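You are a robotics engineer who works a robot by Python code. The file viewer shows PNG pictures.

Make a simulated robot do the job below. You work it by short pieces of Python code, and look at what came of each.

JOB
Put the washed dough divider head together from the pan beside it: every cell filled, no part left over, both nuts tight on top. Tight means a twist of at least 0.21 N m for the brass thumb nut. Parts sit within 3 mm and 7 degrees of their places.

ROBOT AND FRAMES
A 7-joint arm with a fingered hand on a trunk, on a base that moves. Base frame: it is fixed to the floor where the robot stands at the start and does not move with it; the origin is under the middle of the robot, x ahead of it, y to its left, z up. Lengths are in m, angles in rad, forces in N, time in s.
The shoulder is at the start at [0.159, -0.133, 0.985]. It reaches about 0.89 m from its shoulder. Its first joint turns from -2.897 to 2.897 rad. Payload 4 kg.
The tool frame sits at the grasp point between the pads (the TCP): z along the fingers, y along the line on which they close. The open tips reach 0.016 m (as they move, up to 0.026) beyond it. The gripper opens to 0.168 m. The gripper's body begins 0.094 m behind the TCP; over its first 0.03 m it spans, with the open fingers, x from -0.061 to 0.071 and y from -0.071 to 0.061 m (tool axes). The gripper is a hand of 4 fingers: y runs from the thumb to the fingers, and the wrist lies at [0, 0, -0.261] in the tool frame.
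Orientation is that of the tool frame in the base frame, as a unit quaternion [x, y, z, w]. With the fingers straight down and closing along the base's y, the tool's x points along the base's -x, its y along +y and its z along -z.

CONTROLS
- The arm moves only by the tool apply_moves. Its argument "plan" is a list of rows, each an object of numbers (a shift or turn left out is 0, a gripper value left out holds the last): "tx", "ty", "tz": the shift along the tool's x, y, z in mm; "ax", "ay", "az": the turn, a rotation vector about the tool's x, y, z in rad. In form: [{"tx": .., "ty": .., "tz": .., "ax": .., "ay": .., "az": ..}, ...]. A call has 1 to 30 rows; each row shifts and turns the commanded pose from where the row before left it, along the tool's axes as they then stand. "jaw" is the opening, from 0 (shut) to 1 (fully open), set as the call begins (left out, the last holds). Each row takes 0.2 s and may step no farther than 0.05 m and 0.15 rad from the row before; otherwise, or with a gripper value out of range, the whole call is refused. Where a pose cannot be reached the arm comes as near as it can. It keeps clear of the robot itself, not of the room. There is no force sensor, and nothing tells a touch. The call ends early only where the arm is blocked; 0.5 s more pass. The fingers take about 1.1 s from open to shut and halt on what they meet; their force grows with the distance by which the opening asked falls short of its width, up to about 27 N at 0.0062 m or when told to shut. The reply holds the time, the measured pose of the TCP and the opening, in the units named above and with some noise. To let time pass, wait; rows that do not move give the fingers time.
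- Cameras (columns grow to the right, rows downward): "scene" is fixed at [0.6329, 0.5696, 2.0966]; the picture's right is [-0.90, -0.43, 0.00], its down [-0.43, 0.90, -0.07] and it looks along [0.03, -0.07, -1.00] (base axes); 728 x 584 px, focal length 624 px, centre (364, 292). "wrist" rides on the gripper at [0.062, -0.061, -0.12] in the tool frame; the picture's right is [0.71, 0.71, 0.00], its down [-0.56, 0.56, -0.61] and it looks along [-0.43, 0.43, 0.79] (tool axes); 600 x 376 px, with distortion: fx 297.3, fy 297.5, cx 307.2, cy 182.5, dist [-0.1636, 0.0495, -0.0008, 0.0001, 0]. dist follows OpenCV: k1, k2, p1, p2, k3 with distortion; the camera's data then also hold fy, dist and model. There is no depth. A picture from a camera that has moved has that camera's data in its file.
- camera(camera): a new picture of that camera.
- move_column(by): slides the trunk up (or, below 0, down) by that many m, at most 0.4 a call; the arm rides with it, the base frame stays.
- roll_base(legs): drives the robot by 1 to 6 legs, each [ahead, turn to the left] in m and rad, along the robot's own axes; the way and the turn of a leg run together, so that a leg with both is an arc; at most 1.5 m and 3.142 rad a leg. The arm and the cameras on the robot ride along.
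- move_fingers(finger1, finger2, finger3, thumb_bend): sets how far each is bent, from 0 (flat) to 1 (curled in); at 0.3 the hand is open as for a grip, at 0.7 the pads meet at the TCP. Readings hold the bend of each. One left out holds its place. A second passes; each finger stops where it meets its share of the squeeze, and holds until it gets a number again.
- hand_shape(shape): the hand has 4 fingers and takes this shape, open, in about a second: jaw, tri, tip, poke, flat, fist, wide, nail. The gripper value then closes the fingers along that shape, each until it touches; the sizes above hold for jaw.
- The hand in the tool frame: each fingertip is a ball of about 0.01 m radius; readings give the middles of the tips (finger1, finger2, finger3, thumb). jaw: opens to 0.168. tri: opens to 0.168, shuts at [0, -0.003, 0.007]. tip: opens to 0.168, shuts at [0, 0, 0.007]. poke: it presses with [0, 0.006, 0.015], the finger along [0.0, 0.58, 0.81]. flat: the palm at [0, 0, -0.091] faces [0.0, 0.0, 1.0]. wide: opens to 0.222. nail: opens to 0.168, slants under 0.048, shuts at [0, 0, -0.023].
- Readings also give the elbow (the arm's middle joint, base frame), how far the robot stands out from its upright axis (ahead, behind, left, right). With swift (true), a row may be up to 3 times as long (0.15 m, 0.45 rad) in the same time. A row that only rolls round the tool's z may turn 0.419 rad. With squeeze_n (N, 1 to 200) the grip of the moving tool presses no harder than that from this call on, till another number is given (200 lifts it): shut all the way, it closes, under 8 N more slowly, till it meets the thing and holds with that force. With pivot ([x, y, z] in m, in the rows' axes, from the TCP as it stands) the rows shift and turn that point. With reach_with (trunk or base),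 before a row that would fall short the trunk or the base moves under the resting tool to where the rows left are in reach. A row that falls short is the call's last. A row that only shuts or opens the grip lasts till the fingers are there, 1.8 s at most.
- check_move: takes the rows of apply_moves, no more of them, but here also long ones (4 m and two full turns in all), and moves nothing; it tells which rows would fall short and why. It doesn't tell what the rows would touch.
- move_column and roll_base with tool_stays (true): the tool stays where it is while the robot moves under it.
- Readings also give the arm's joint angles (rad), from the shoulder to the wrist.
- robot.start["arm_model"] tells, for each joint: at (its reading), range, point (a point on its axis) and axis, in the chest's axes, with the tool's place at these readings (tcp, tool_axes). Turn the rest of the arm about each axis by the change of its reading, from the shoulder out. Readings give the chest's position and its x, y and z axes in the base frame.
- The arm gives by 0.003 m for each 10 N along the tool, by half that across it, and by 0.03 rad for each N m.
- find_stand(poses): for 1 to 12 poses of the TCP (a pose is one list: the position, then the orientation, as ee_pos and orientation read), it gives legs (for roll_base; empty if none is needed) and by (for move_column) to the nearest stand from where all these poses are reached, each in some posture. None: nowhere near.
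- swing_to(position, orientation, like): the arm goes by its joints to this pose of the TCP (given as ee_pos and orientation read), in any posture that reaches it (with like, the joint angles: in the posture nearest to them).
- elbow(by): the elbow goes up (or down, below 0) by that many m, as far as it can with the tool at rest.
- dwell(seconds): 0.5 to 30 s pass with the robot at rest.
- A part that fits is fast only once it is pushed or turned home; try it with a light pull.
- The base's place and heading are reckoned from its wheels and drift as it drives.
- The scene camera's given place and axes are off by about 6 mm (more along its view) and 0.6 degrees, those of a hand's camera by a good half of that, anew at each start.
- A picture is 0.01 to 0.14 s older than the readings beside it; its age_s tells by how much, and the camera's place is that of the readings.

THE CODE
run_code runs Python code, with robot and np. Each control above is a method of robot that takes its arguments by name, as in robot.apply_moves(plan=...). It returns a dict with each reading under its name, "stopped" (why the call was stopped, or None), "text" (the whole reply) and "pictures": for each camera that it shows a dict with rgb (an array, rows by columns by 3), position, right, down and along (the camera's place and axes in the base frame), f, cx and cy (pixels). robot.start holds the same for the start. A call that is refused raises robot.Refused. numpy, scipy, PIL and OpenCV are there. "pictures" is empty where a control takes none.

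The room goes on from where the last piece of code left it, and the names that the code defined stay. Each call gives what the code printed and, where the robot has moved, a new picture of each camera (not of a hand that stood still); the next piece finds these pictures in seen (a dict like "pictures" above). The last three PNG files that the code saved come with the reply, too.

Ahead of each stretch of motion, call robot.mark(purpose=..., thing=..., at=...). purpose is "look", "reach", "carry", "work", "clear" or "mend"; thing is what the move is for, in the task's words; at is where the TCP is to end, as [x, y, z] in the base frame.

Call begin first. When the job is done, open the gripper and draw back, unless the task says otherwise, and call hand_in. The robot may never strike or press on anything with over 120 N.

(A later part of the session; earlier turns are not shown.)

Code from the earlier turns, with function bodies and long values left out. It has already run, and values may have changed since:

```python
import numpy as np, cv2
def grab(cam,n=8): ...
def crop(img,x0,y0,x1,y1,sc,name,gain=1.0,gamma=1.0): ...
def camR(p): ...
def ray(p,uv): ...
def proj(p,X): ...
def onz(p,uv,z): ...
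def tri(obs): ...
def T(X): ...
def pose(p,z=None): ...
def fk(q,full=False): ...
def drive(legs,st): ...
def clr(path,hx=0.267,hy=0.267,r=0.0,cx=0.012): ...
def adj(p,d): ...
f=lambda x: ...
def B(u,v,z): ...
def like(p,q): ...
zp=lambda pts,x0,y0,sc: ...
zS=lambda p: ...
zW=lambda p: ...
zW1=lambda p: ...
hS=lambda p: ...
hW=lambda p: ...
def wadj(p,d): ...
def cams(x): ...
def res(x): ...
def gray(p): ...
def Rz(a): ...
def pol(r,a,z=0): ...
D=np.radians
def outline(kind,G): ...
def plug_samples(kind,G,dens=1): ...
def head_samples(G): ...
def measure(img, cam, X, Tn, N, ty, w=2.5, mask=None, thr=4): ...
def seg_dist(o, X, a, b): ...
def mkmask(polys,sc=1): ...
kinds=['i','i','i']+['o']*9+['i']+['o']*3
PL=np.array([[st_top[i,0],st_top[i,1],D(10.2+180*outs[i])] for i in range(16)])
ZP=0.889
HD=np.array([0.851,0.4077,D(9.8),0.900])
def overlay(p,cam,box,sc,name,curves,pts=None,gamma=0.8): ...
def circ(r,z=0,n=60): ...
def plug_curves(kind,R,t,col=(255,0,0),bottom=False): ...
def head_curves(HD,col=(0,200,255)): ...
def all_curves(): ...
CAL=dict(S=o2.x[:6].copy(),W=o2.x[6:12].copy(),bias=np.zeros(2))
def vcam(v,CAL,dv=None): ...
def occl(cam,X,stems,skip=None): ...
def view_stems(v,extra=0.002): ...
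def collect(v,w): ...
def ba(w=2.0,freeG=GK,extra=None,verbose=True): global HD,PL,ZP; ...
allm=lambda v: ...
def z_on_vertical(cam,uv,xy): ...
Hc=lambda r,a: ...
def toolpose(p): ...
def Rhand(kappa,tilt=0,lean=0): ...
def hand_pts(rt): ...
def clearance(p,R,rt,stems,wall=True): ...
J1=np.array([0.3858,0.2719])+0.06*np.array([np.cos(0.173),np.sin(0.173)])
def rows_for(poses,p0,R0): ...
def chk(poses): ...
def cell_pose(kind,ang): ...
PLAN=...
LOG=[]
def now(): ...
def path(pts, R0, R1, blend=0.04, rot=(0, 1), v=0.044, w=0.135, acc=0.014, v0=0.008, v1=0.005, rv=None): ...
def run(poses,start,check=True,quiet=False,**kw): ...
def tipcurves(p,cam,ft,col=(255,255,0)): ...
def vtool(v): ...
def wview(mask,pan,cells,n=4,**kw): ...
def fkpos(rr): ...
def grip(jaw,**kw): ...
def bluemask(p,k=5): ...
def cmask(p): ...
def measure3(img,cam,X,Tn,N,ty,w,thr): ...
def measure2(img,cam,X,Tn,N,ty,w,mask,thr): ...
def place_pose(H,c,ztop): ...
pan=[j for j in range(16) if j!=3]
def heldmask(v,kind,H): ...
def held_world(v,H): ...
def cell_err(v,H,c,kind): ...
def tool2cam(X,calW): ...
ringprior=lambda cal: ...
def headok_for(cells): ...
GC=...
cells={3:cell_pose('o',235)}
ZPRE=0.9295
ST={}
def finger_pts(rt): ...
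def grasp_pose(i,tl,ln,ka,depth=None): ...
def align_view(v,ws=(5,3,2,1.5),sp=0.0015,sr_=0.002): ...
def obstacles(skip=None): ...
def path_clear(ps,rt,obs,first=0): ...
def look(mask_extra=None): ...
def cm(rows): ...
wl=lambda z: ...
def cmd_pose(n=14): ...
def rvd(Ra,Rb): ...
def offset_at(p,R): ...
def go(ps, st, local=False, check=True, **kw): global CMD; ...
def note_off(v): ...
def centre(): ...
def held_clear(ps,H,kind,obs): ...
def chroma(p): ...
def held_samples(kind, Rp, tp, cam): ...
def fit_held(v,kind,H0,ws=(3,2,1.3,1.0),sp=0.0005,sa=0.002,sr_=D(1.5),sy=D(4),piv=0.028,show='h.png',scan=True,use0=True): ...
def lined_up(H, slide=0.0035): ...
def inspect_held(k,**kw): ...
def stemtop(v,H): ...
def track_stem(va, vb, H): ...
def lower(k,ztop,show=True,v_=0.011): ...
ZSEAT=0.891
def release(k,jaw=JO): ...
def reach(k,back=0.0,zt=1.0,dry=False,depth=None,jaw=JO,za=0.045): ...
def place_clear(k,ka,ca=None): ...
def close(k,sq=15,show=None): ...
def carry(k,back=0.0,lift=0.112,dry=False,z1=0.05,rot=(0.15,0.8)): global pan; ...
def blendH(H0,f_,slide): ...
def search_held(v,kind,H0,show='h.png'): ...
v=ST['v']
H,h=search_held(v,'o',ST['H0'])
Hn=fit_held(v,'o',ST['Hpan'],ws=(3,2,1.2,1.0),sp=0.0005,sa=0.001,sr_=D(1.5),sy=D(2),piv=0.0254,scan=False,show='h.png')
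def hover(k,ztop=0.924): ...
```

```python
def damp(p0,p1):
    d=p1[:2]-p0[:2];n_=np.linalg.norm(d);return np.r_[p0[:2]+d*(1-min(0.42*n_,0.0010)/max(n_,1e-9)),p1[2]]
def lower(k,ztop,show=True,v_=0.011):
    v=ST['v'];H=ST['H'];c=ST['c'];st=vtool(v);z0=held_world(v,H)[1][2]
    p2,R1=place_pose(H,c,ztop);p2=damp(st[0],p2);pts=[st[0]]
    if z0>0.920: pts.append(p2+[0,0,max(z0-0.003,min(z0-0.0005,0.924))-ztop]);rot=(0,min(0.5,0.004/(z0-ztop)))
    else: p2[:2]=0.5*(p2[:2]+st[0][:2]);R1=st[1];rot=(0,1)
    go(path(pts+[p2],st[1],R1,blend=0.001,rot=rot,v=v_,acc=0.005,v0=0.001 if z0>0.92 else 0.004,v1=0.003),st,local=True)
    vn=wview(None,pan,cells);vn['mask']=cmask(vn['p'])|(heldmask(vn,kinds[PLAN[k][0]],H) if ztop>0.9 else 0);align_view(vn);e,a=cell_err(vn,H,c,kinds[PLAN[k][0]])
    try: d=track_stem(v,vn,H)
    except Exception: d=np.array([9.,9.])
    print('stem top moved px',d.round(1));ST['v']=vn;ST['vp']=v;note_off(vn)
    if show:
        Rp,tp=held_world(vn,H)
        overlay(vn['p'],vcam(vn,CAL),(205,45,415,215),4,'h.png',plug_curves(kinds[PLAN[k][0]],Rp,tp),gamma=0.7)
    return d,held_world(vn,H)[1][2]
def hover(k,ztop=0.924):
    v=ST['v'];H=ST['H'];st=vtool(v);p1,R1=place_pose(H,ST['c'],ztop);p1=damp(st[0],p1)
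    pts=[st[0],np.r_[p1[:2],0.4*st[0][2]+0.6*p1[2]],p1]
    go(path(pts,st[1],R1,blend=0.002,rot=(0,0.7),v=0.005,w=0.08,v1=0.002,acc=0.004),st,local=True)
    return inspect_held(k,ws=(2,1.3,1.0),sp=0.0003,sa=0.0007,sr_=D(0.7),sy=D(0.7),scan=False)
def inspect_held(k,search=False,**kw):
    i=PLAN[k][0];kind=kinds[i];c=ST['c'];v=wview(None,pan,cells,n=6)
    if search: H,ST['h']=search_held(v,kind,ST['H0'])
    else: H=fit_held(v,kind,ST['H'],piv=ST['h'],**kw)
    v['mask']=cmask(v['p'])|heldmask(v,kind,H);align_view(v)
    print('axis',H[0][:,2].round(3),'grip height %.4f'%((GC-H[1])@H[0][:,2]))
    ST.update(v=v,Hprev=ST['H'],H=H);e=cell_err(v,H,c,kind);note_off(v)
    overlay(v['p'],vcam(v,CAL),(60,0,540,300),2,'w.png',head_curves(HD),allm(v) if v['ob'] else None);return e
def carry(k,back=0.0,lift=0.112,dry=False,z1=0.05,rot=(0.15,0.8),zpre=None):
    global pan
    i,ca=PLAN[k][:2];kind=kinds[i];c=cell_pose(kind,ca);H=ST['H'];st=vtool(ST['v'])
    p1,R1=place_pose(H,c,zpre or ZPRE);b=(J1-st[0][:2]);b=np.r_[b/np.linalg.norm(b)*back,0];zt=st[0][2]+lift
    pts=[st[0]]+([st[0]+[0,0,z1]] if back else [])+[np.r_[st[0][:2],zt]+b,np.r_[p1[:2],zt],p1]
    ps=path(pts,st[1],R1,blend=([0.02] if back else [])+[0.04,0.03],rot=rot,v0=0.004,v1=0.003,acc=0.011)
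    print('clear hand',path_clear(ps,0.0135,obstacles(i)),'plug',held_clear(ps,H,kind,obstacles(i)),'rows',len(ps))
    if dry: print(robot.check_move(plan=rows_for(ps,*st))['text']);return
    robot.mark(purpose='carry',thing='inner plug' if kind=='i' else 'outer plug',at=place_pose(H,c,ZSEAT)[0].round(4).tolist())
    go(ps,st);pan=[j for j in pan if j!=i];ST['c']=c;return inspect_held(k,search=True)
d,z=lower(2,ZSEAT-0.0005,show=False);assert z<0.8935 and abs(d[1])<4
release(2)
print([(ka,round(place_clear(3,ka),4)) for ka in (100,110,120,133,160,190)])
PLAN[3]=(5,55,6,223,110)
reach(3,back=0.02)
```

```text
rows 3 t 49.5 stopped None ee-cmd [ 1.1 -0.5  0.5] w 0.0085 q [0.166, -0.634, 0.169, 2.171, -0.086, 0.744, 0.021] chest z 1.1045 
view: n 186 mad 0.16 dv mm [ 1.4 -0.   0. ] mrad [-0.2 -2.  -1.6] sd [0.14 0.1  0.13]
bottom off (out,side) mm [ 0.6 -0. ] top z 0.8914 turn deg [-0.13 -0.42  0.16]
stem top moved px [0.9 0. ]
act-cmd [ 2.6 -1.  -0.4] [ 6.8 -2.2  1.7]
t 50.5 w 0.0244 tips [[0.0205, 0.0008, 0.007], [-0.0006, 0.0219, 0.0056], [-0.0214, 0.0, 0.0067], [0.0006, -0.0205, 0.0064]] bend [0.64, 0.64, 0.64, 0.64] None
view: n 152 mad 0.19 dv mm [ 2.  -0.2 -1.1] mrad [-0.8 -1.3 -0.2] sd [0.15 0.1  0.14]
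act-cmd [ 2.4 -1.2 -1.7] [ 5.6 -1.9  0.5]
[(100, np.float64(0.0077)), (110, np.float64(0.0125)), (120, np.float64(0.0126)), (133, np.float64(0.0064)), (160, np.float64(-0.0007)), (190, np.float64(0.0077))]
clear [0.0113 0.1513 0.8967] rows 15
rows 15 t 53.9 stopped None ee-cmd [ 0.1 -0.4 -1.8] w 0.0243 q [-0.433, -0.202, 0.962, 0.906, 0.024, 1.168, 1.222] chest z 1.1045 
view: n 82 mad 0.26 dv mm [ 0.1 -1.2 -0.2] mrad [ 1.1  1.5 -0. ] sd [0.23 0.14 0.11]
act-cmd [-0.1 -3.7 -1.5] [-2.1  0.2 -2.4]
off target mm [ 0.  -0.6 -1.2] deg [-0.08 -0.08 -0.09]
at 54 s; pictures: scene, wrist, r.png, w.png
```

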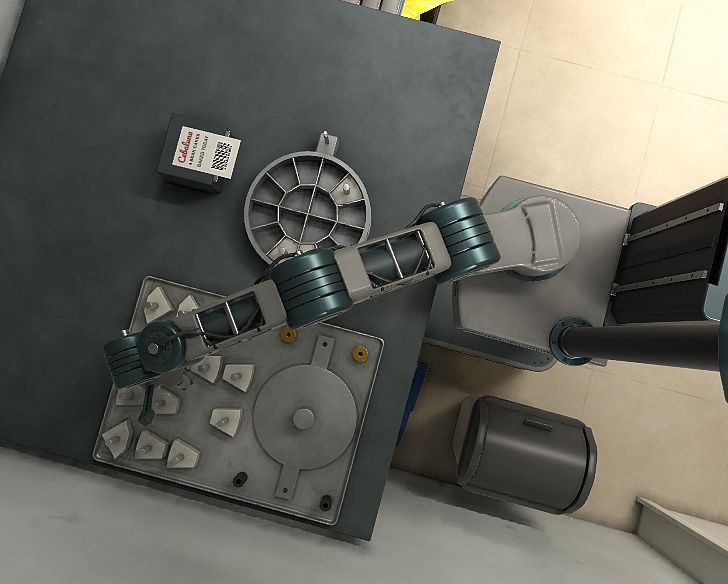

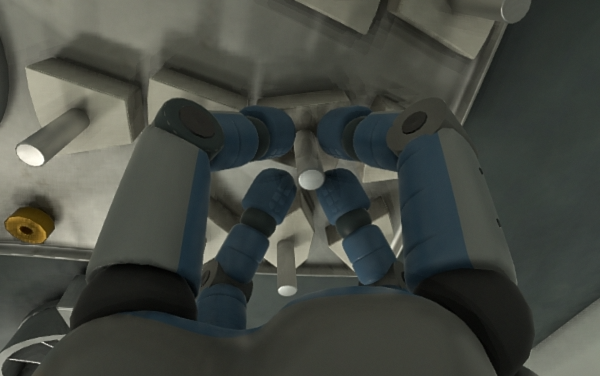

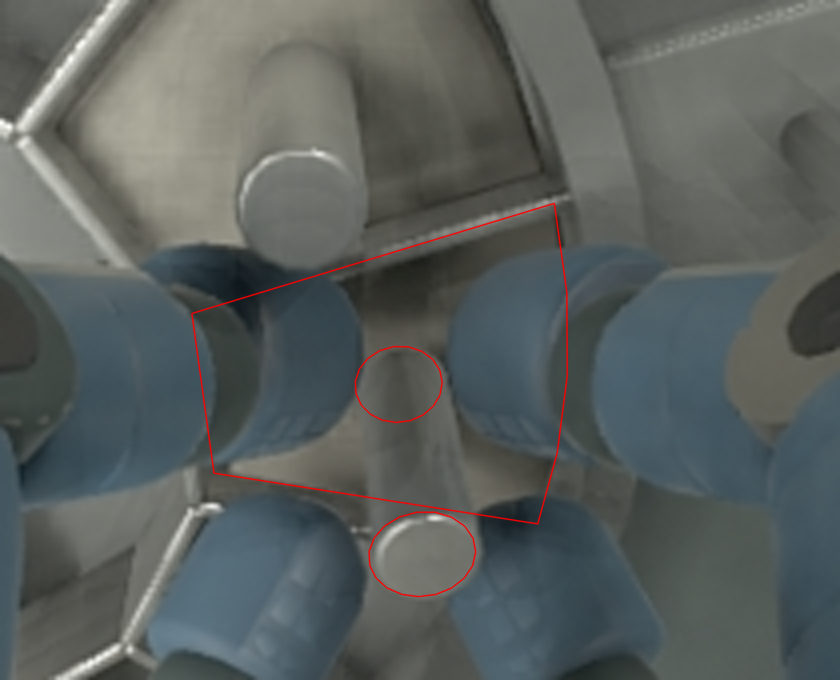

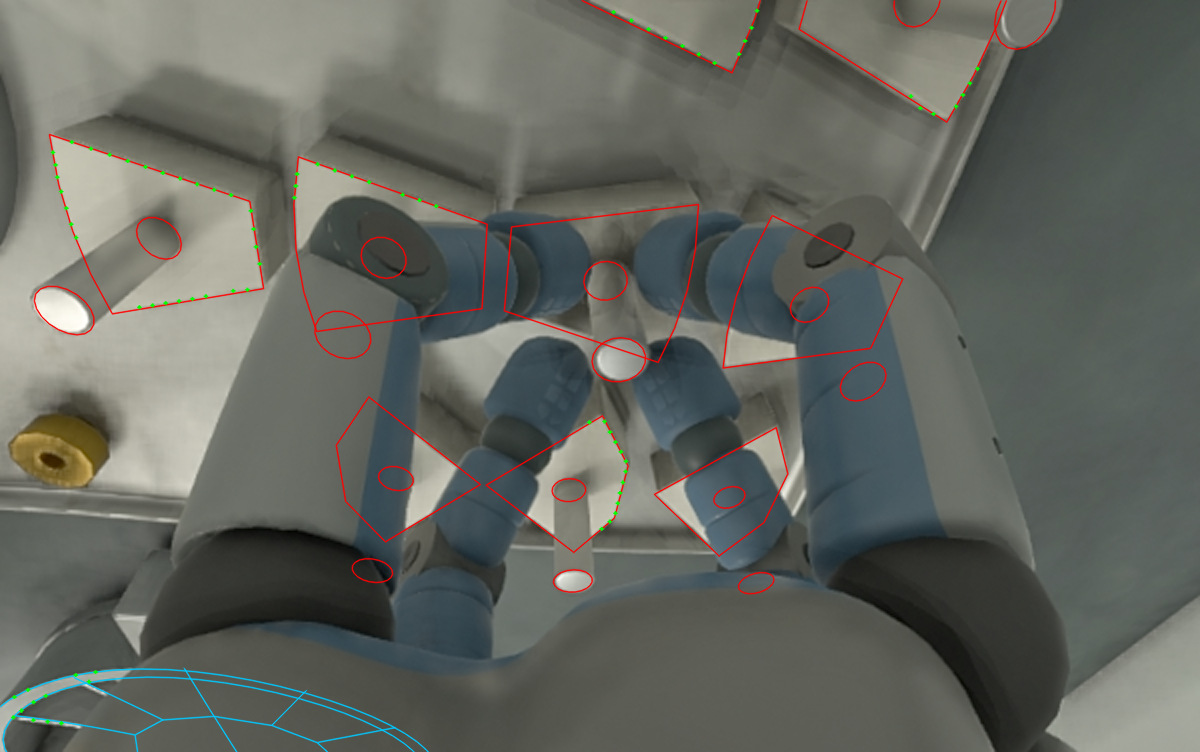

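```python
def close(k,sq=15,show=None,f_=0.8,slide=0.002):
    i=PLAN[k][0];grip(0.0,squeeze_n=sq)
    v=wview(None,[j for j in pan if j!=i],cells);v['mask']=cmask(v['p'])
    pt,Rt=vtool(ST['v']);v['mask']|=heldmask(v,kinds[i],(Rt.T@Rz(PL[i,2]),Rt.T@(np.r_[PL[i,:2],ZP]-pt)))
    v['dv']=ST['v']['dv'].copy();align_view(v);pt,Rt=vtool(v)
    ring=pt+Rt@GC;H0=(Rt.T@Rz(PL[i,2]),Rt.T@(np.r_[0.3*PL[i,:2]+0.7*ring[:2],ZP]-pt));print('ring - stem mm',((ring[:2]-PL[i,:2])*1e3).round(1),'grip height',round(ring[2]-ZP,4))
    H=fit_held(v,kinds[i],H0,sp=0.0012,sa=0.0007,sy=D(2),scan=False,piv=ring[2]-ZP,show=show)
    HL,h=blendH(H0,f_,slide);ST.update(v=v,H0=H0,Hpan=H,H=HL,h=h)
    assert LOG[-1]['gripper_width']>0.003
close(3);carry(3,back=0.025)
```

```text
t 55.0 w 0.0084 tips [[0.0154, 0.0003, 0.0072], [0.0006, 0.0141, 0.006], [-0.012, -0.0003, 0.0072], [-0.0004, -0.0134, 0.0063]] bend [0.67, 0.68, 0.69, 0.68] None
view: n 92 mad 0.22 dv mm [-0.3 -1.2  0.2] mrad [1.5 0.  0.4] sd [0.22 0.14 0.11]
ring - stem mm [ 0.  -0.6] grip height 0.0248
held: score 35/66 n [17, 6, 2, 16, 0] res [-0.03, 0.04, -0.08, -0.06, None] mad 0.15 dx mm [ 1.28  0.25 -0.04] deg [ 0.52  1.65 -1.31] sd [0.15 0.32 0.52] [0.42 0.25 0.47]
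clear hand [0.0252 0.1516 0.9055] plug 0.0192 rows 14
rows 14 t 58.3 stopped None ee-cmd [2.6 1.  1.8] w 0.0092 q [0.119, -0.51, 0.202, 1.96, -0.024, 0.969, 0.236] chest z 1.1046 
best [(np.float64(47.0), np.float64(0.0), 0), (np.float64(42.2), np.float64(0.0), 0.002), (np.float64(42.1), np.float64(0.37), 0.002), (np.float64(41.5), np.float64(0.37), 0)]
held: score 51/68 n [20, 24, 6, 15, 1] res [-0.22, 0.02, -0.15, 0.02, 0.36] mad 0.21 dx mm [ 0.09 -0.23 -0.29] deg [ 0.19  0.13 -0.16] sd [0.14 0.3  0.44] [0.3  0.19 0.34]
view: n 133 mad 0.16 dv mm [ 2.3  0.3 -1.2] mrad [-3.  -1.   0.2] sd [0.2  0.18 0.11]
axis [ 0.085  0.078 -0.993] grip height 0.0242
bottom off (out,side) mm [-0.81 -1.24] top z 0.9319 turn deg [-1.08  5.6  -1.77]
act-cmd [ 3.4  0.4 -0.7] [-4.2 -1.1  1.8]
at 58 s; pictures: scene, wrist, h.png, w.png
```

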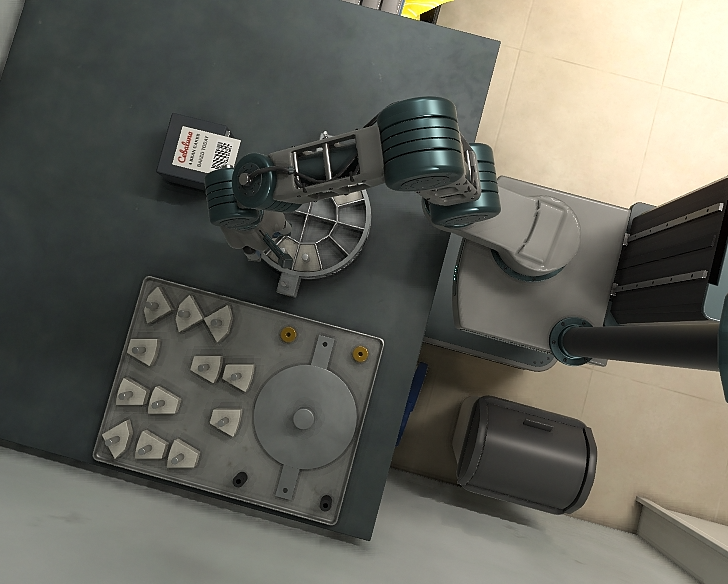

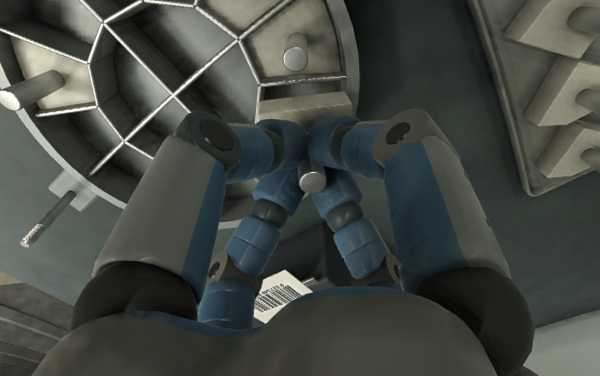

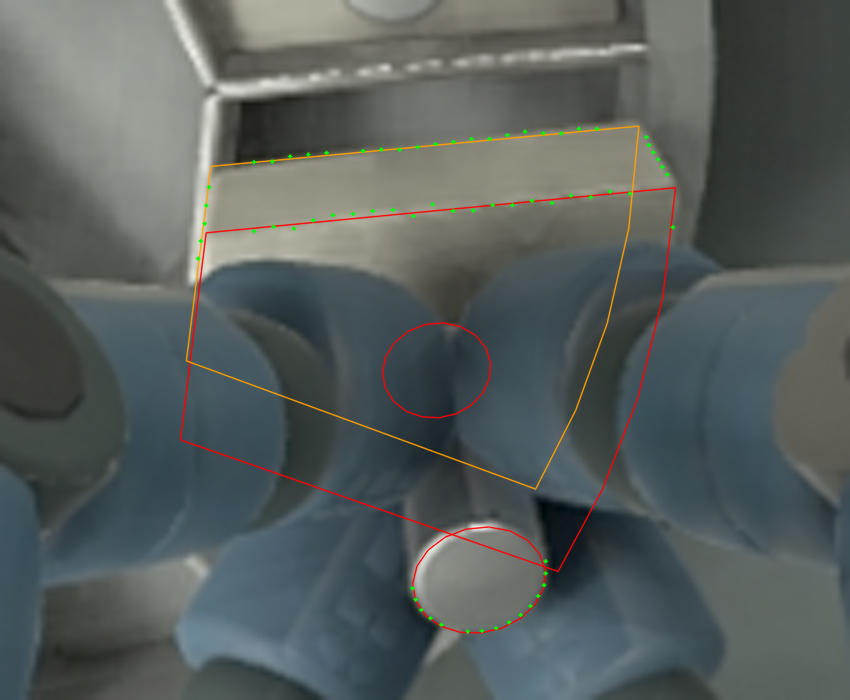

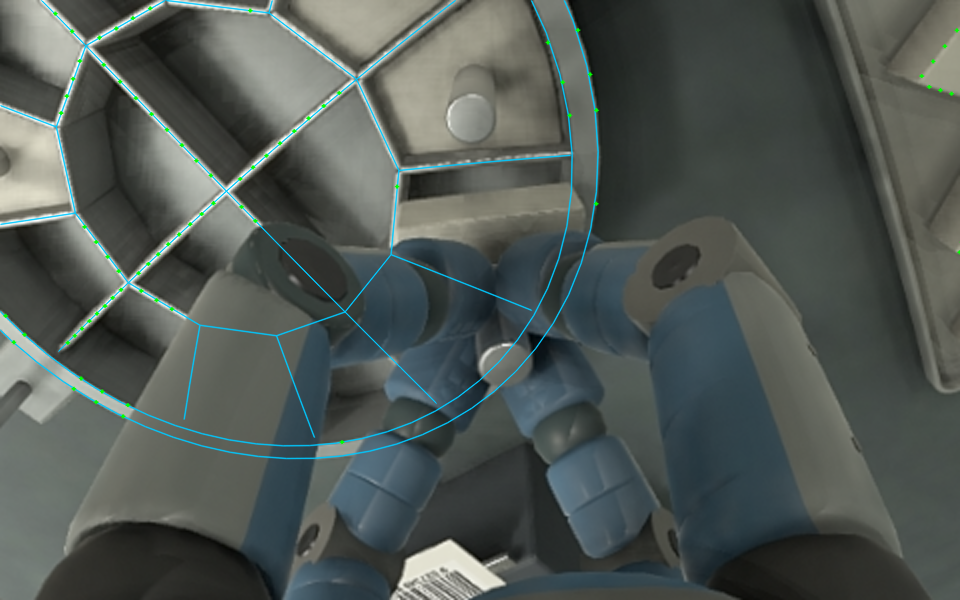

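```python
e,a=hover(3)
```

```text
rows 3 t 59.4 stopped None ee-cmd [ 1.6 -0.1 -0.3] w 0.0087 q [0.173, -0.517, 0.157, 2.063, -0.117, 0.827, 0.223] chest z 1.1046 
held: score 46/68 n [20, 22, 6, 15, 0] res [-0.09, -0.01, -0.14, 0.01, None] mad 0.27 dx mm [ 0.08 -0.08 -0.22] deg [-0.12 -0.57 -0.18] sd [0.12 0.21 0.33] [0.23 0.2  0.31]
view: n 154 mad 0.15 dv mm [ 1.2  0.  -1.2] mrad [-1.9 -1.3 -0.7] sd [0.17 0.15 0.11]
axis [ 0.081  0.069 -0.994] grip height 0.0245
bottom off (out,side) mm [1.2  0.43] top z 0.9223 turn deg [ 0.13 -0.58 -0.12]
act-cmd [ 2.9  0.4 -2.1] [-1.5  2.5  2.9]
at 59 s; pictures: scene, wrist, h.png, w.png
```

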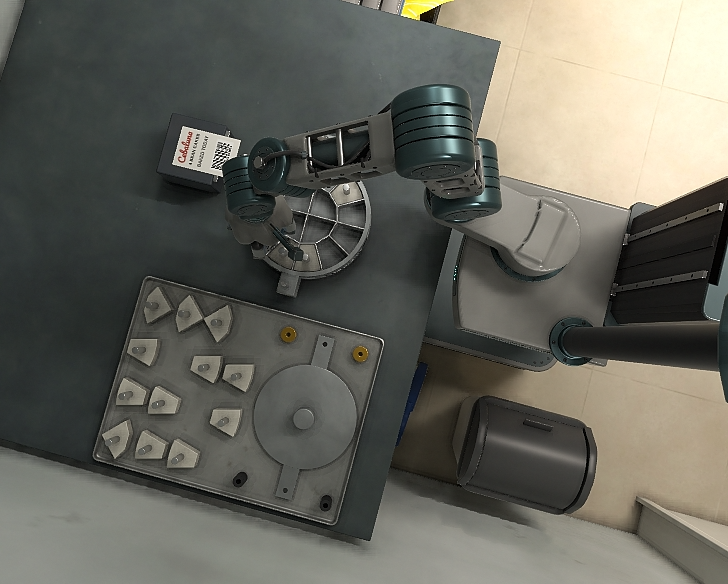

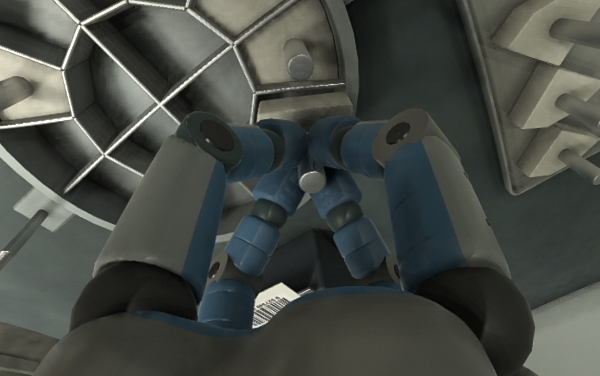

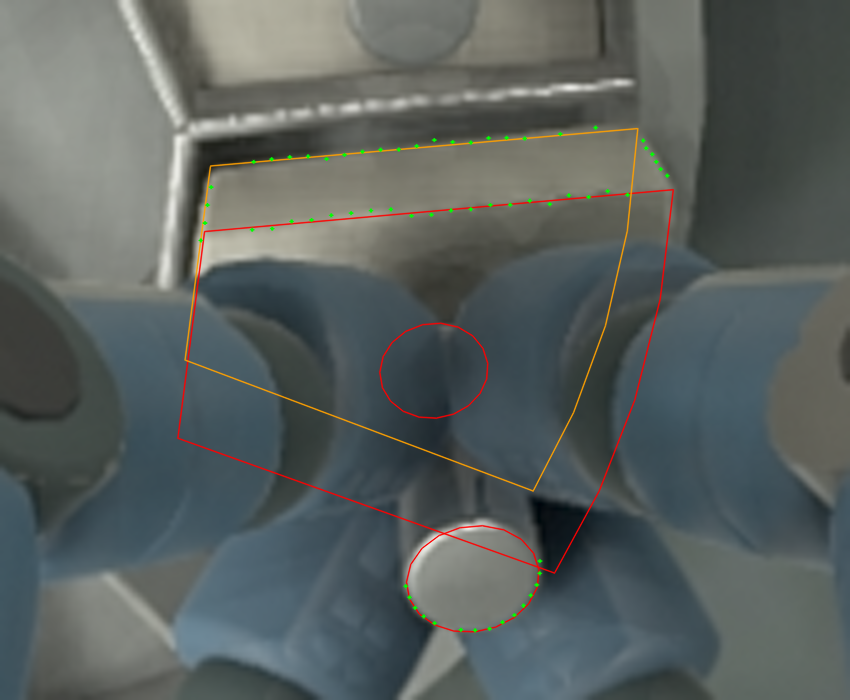

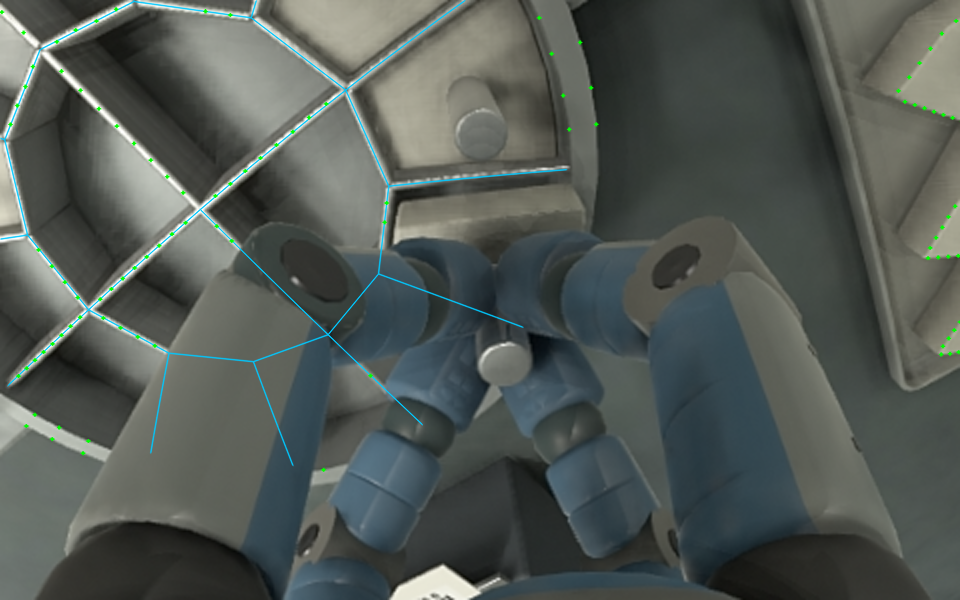

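```python
def insert(k):
    d,z=lower(k,0.9125)
    if abs(d[1])>2.5 or abs(d[0])>2.5 or z>0.9145: print('CHECK');return False
    d,z=lower(k,ZSEAT-0.0003,show=False)
    if z>0.8935 or abs(d[1])>4: print('CHECK 2');return False
    release(k);return True
ok=insert(3)
print([(ka,round(place_clear(4,ka),4)) for ka in (100,110,120,133,147,160,190)])
```

```text
rows 3 t 60.5 stopped None ee-cmd [ 0.7  0.8 -1.8] w 0.0089 q [0.171, -0.518, 0.182, 2.072, -0.103, 0.806, 0.216] chest z 1.1046 
view: n 144 mad 0.14 dv mm [ 0.7  0.4 -1.4] mrad [-0.5 -1.6 -1.6] sd [0.16 0.14 0.11]
bottom off (out,side) mm [-0.74 -0.41] top z 0.9124 turn deg [ 0.01  0.05 -0.11]
stem top moved px [-0.4  0.3]
act-cmd [ 2.7 -0.7 -2.2] [-2.1  3.1  0.9]
rows 3 t 61.6 stopped None ee-cmd [-0.7  1.1  0.3] w 0.0094 q [0.168, -0.522, 0.22, 2.103, -0.094, 0.733, 0.211] chest z 1.1046 
view: n 133 mad 0.17 dv mm [ 0.9  0.4 -0.6] mrad [-1.1 -2.   0.9] sd [0.14 0.14 0.11]
bottom off (out,side) mm [-1.08  0.92] top z 0.8921 turn deg [-0.06 -0.06 -0.22]
stem top moved px [-0.7 -0.7]
act-cmd [ 1.3 -0.5 -0.8] [-1.3  1.1 -1. ]
t 62.6 w 0.026 tips [[0.0221, 0.0003, 0.0065], [-0.0003, 0.0233, 0.0062], [-0.0213, 0.001, 0.0066], [-0.0001, -0.0207, 0.0059]] bend [0.64, 0.63, 0.65, 0.64] None
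view: n 116 mad 0.18 dv mm [ 0.2  0.5 -0.1] mrad [-0.4 -0.3  0.9] sd [0.15 0.13 0.11]
act-cmd [ 0.1 -0.8 -1.3] [-1.1  3.2  1.7]
[(100, np.float64(0.0076)), (110, np.float64(0.0124)), (120, np.float64(0.0126)), (133, np.float64(0.0065)), (147, np.float64(0.0013)), (160, np.float64(-0.0007)), (190, np.float64(0.0076))]
at 63 s; pictures: scene, wrist, h.png, r.png
```

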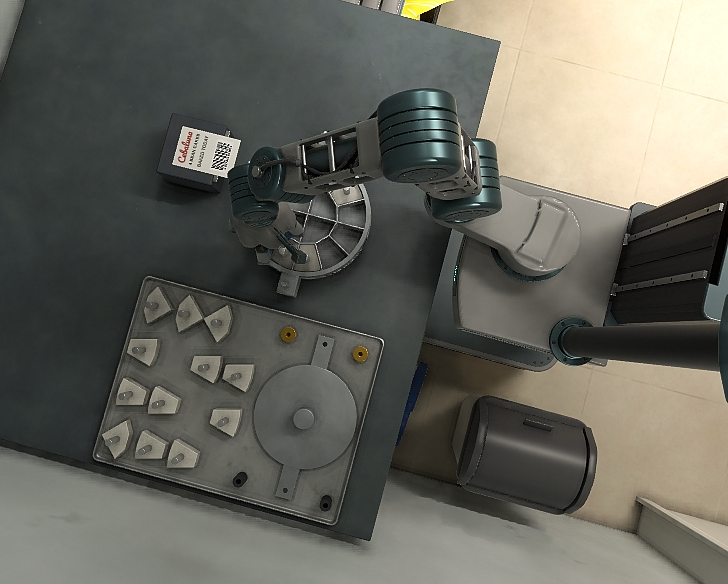

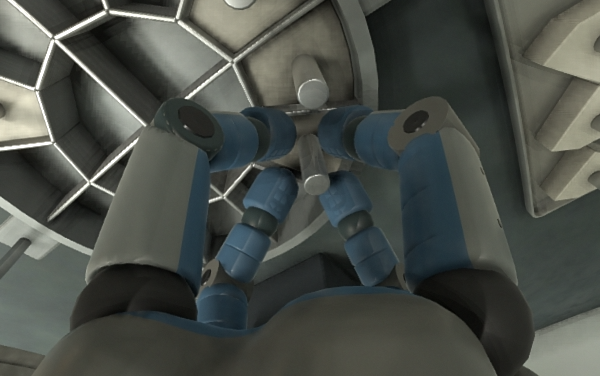

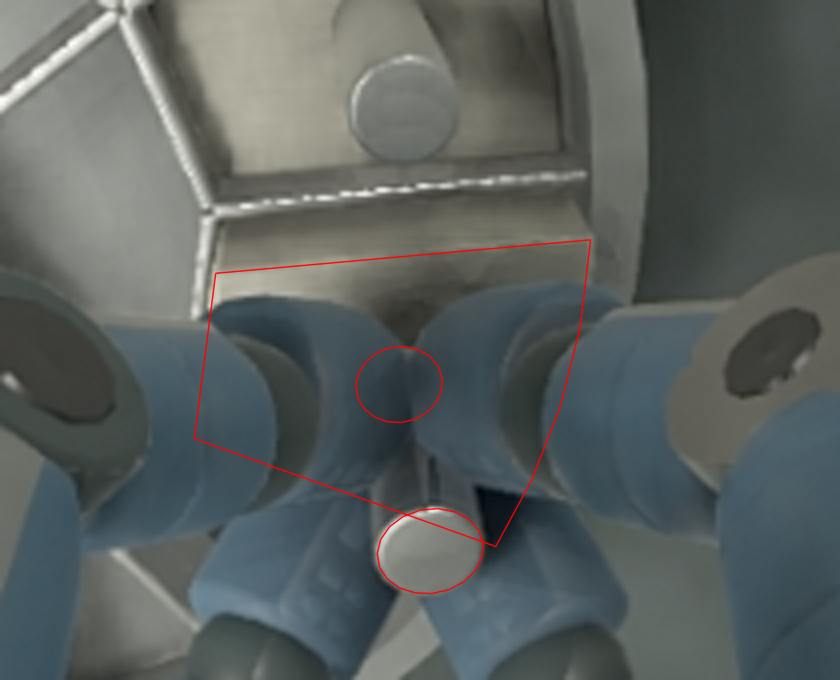

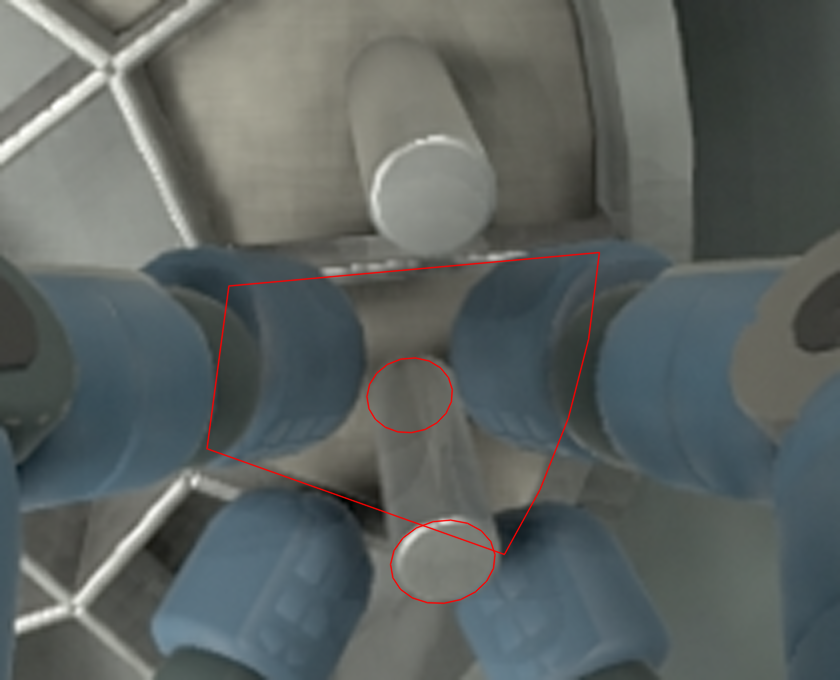

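```python
PLAN[4]=(9,25,15,229,133);PLAN[5]=(14,-5,17.5,237,140);PLAN[6]=(8,-35,26,226,136);PLAN[7]=(13,-65,27.5,233,143)
reach(4,back=0.03,dry=True)
e=reach(4,back=0.03)
```

```text
clear [0.0125 0.0888 0.8942] rows 15
every row is in reach
fingertips at the last pose, as now bent (base frame): [[0.949, 0.878, 0.915], [0.971, 0.855, 0.915], [0.948, 0.836, 0.907], [0.928, 0.858, 0.908]]
clear [0.0125 0.0888 0.8942] rows 15
rows 15 t 66.1 stopped None ee-cmd [ 0.4  1.3 -0.9] w 0.0254 q [-0.531, -0.201, 1.066, 0.742, 0.03, 1.073, 0.909] chest z 1.1046 
view: n 89 mad 0.27 dv mm [ 0.3 -0.7 -1.8] mrad [-1.  -0.6 -1.4] sd [0.19 0.17 0.11]
act-cmd [ 0.3 -1.6 -3.1] [-5.2  1.7 -1.3]
off target mm [ 0.6  1.9 -2.5] deg [-0.21  0.   -0.01]
at 66 s; pictures: scene, wrist, w.png
```

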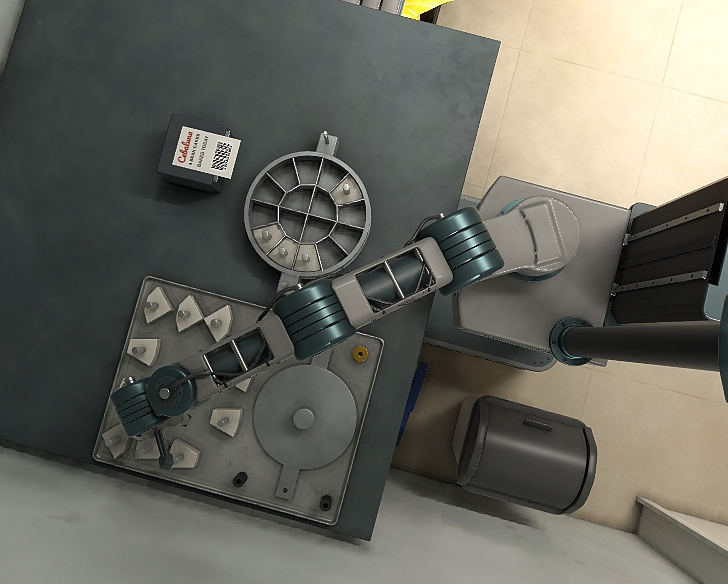

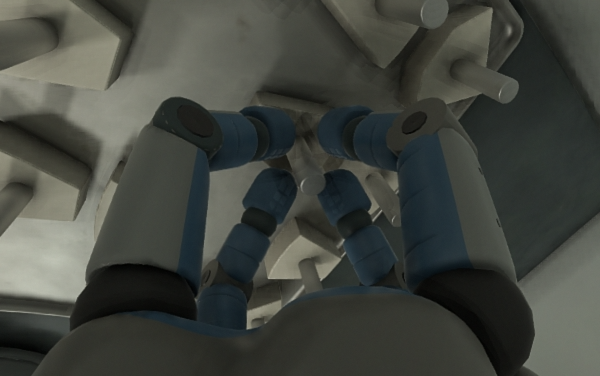

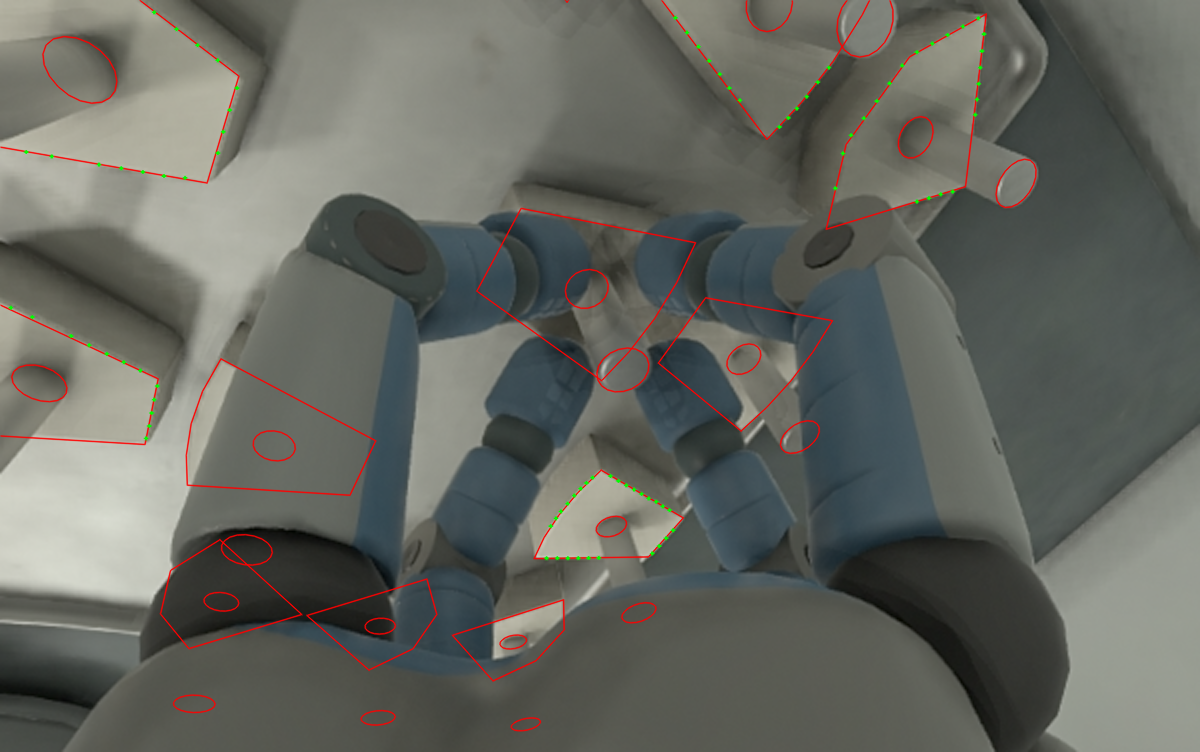

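```python
close(4,show='c.png');w=LOG[-1]['gripper_width']
ST['H'],ST['h']=blendH(ST['H0'],0.25 if w>0.008 else 0.85,0.001)
carry(4,back=0.035,zpre=0.955)
```

```text
t 67.4 w 0.0107 tips [[0.0126, -0.0004, 0.0072], [0.0004, 0.0142, 0.0062], [-0.0139, -0.0007, 0.0053], [0.0005, -0.0134, 0.006]] bend [0.69, 0.68, 0.68, 0.67] None
view: n 104 mad 0.28 dv mm [ 0.4 -0.8 -1.5] mrad [-0.1 -1.1 -1.7] sd [0.19 0.16 0.1 ]
ring - stem mm [0.7 1.8] grip height 0.0233
held: score 35/69 n [17, 10, 0, 14, 0] res [-0.02, 0.02, None, 0.02, None] mad 0.12 dx mm [-0.29 -0.47  0.28] deg [ 0.07  1.74 -0.81] sd [0.34 0.24 0.54] [0.37 0.36 0.55]
clear hand [0.0265 0.0868 0.9026] plug 0.0196 rows 16
rows 16 t 71.1 stopped None ee-cmd [-0.7 -0.2 -1.1] w 0.0104 q [0.229, -0.412, 0.091, 2.04, -0.202, 0.855, 0.298] chest z 1.1043 
best [(np.float64(52.1), np.float64(0.37), 0.002), (np.float64(52.0), np.float64(0.18), 0.002), (np.float64(51.6), np.float64(0.18), 0), (np.float64(51.4), np.float64(0.37), 0)]
held: score 56/69 n [17, 29, 4, 16, 0] res [-0.13, 0.05, -0.16, -0.01, None] mad 0.16 dx mm [ 0.17 -0.17 -0.28] deg [ 0.16  0.19 -0.12] sd [0.26 0.24 0.44] [0.24 0.28 0.32]
view: n 109 mad 0.13 dv mm [ 2.5  0.2 -1.1] mrad [-1.6 -1.3 -0.4] sd [0.31 0.21 0.15]
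axis [ 0.102  0.154 -0.983] grip height 0.0238
bottom off (out,side) mm [-2.37  0.32] top z 0.9546 turn deg [ 2.99  1.11 -2.24]
act-cmd [ 0.6 -1.9 -2. ] [-0.9 -0.6  2.7]
at 71 s; pictures: scene, wrist, c.png, h.png, w.png
```

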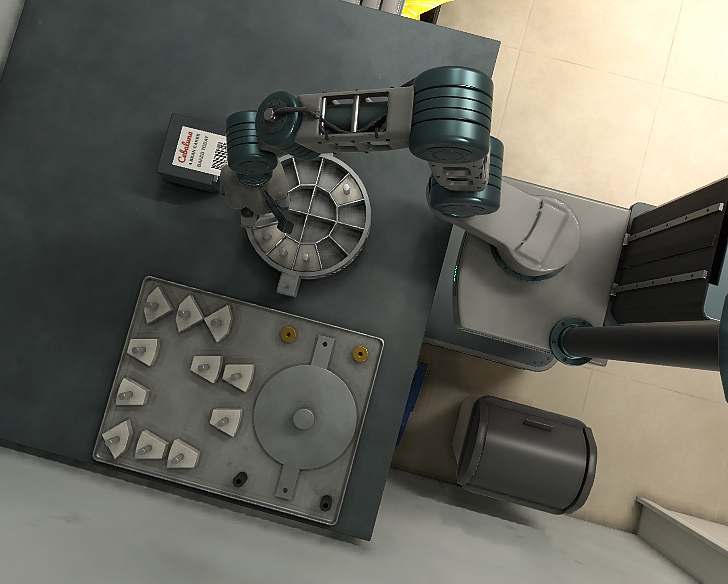

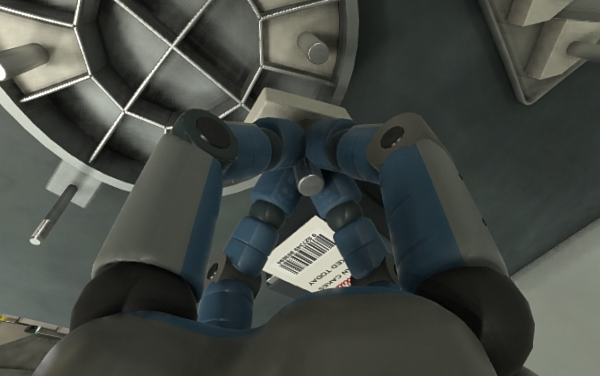

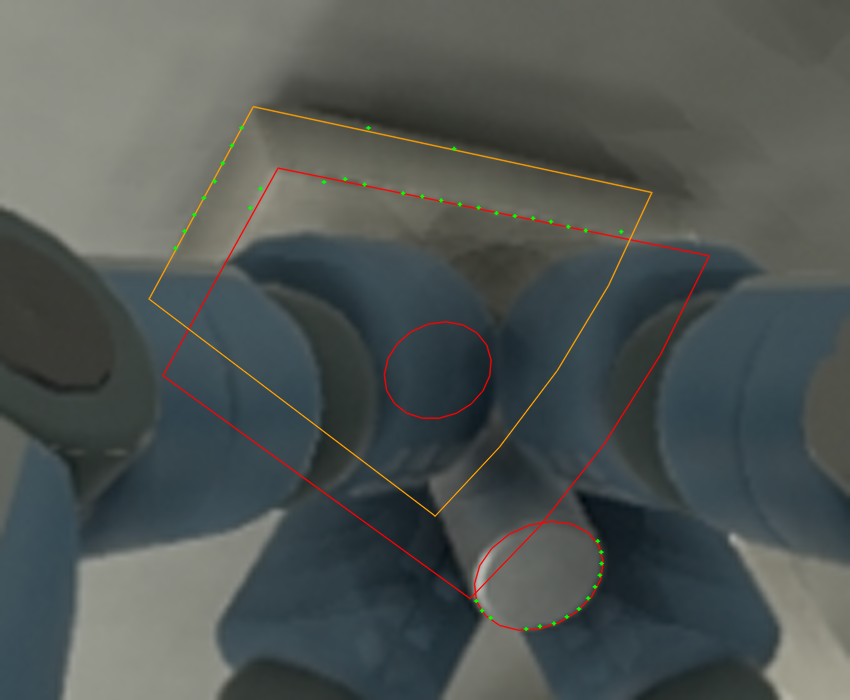

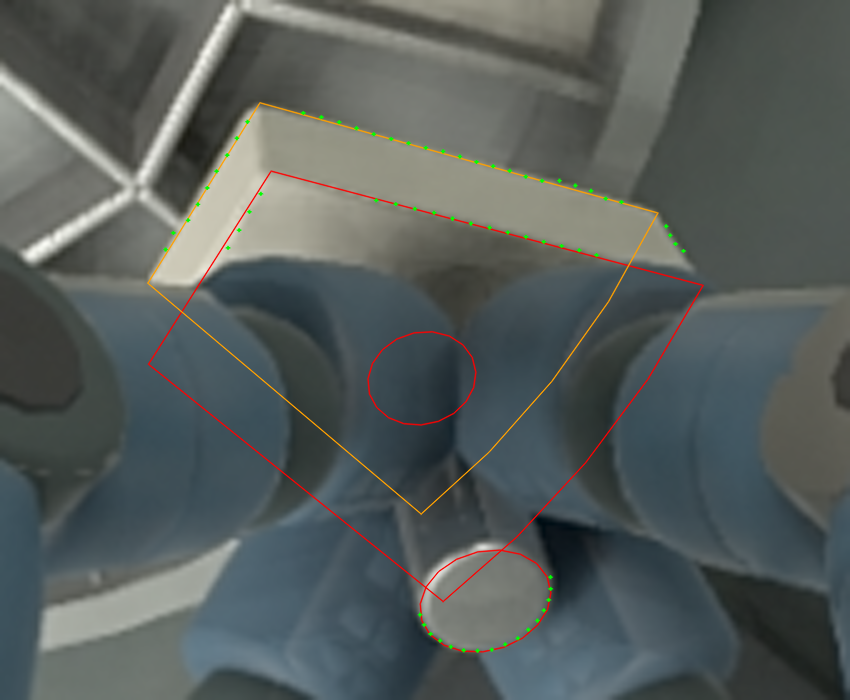

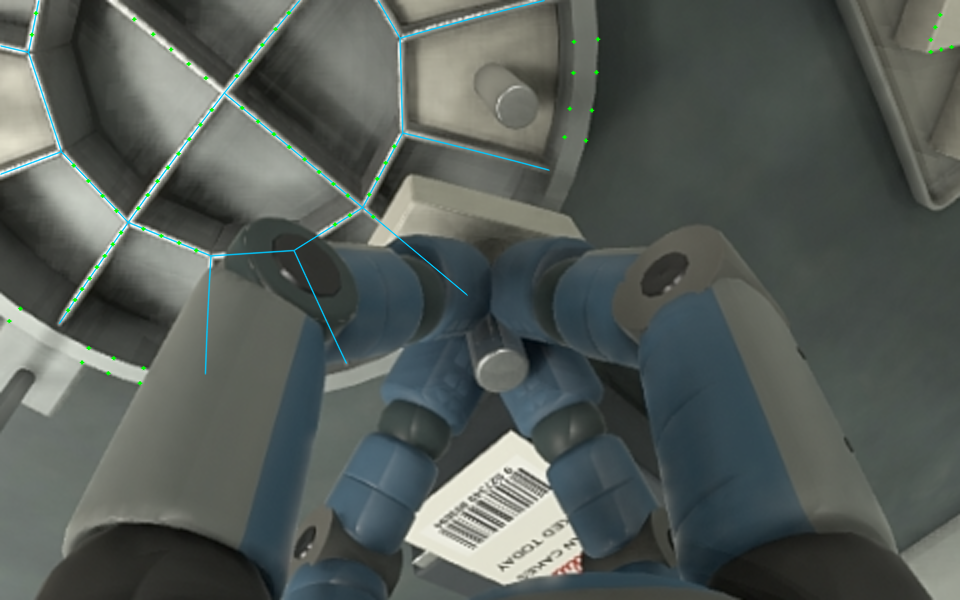

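```python
def hover(k,ztop=0.9255):
    v=ST['v'];H=ST['H'];st=vtool(v);p1,R1=place_pose(H,ST['c'],ztop);dz=st[0][2]-p1[2]
    if dz<0.012: p1=damp(st[0],p1)
    pts=[st[0],np.r_[p1[:2],0.55*st[0][2]+0.45*p1[2]],p1]
    ps=path(pts,st[1],R1,blend=0.004,rot=(0,0.6),v=0.012 if dz>0.012 else 0.005,w=0.09,v1=0.002,acc=0.005)
    print('clear hand',path_clear(ps,0.0135,obstacles()),'plug',held_clear([st]+ps,H,kinds[PLAN[k][0]],obstacles()))
    go(ps,st,local=True)
    return inspect_held(k,ws=(2.5,1.5,1.0),sp=0.0003,sa=0.0007,sr_=D(1.0),sy=D(0.8),scan=False)
def good(e,a,tol=0.0019):
    v=ST['v'];return np.linalg.norm(e[:2])<tol and np.abs(a).max()<D(2.2) and v['hq'][0]>0.55*v['hq'][1] and v['q'][0]>25 and v['q'][1]<0.35
e,a=hover(4)
if good(e,a): ok=insert(4)
```

```text
clear hand [0.0226 0.4983 0.9363] plug 0.0185
rows 4 t 72.4 stopped None ee-cmd [-1.4 -0.  -0.9] w 0.0104 q [0.206, -0.443, 0.126, 2.103, -0.108, 0.742, 0.232] chest z 1.1043 
held: score 50/68 n [17, 25, 4, 16, 0] res [0.02, 0.02, -0.46, 0.01, None] mad 0.23 dx mm [ 0.05  0.01 -0.07] deg [-0.47 -0.08 -0.12] sd [0.19 0.17 0.32] [0.21 0.24 0.34]
view: n 93 mad 0.14 dv mm [ 0.2  1.  -0.2] mrad [-1.4 -0.3  0.6] sd [0.25 0.16 0.16]
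axis [ 0.109  0.151 -0.982] grip height 0.0239
bottom off (out,side) mm [ 0.78 -0.24] top z 0.9258 turn deg [-0.38  0.04 -0.44]
act-cmd [ 1.3 -1.5 -1.6] [-0.4  1.9 -3. ]
rows 3 t 73.5 stopped None ee-cmd [-0.8 -0.1  0.1] w 0.0104 q [0.208, -0.443, 0.152, 2.121, -0.108, 0.702, 0.218] chest z 1.1043 
view: n 83 mad 0.17 dv mm [-0.5 -1.2  0.4] mrad [-1.6 -1.3 -0.4] sd [0.24 0.15 0.15]
bottom off (out,side) mm [-0.   -0.56] top z 0.9135 turn deg [-0.33  0.1   0.07]
stem top moved px [-0.2  0.2]
act-cmd [ 1.2 -1.9 -0.6] [-6.3  1.  -1.8]
rows 4 t 74.8 stopped None ee-cmd [ 0.7  0.6 -0. ] w 0.0107 q [0.204, -0.443, 0.206, 2.145, -0.099, 0.623, 0.209] chest z 1.1044 
view: n 55 mad 0.23 dv mm [ 1.5  0.1 -0.6] mrad [-3.7 -1.8 -0.4] sd [0.29 0.18 0.15]
bottom off (out,side) mm [1.11 0.03] top z 0.8908 turn deg [-0.41  0.02  0.1 ]
stem top moved px [0.8 0.2]
act-cmd [ 1.9 -1.  -0.5] [-7.  -0.8 -1.3]
t 75.8 w 0.0237 tips [[0.0209, -0.0003, 0.0072], [0.0001, 0.0214, 0.0055], [-0.0216, 0.0003, 0.0064], [0.0003, -0.0208, 0.0072]] bend [0.64, 0.65, 0.64, 0.64] None
view: n 44 mad 0.17 dv mm [ 1.2  0.  -0.6] mrad [-3.1 -1.8  0.6] sd [0.27 0.21 0.16]
act-cmd [ 1.7 -0.9 -0.5] [-6.4 -1.  -0.4]
at 76 s; pictures: scene, wrist, w.png, h.png, r.png
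```

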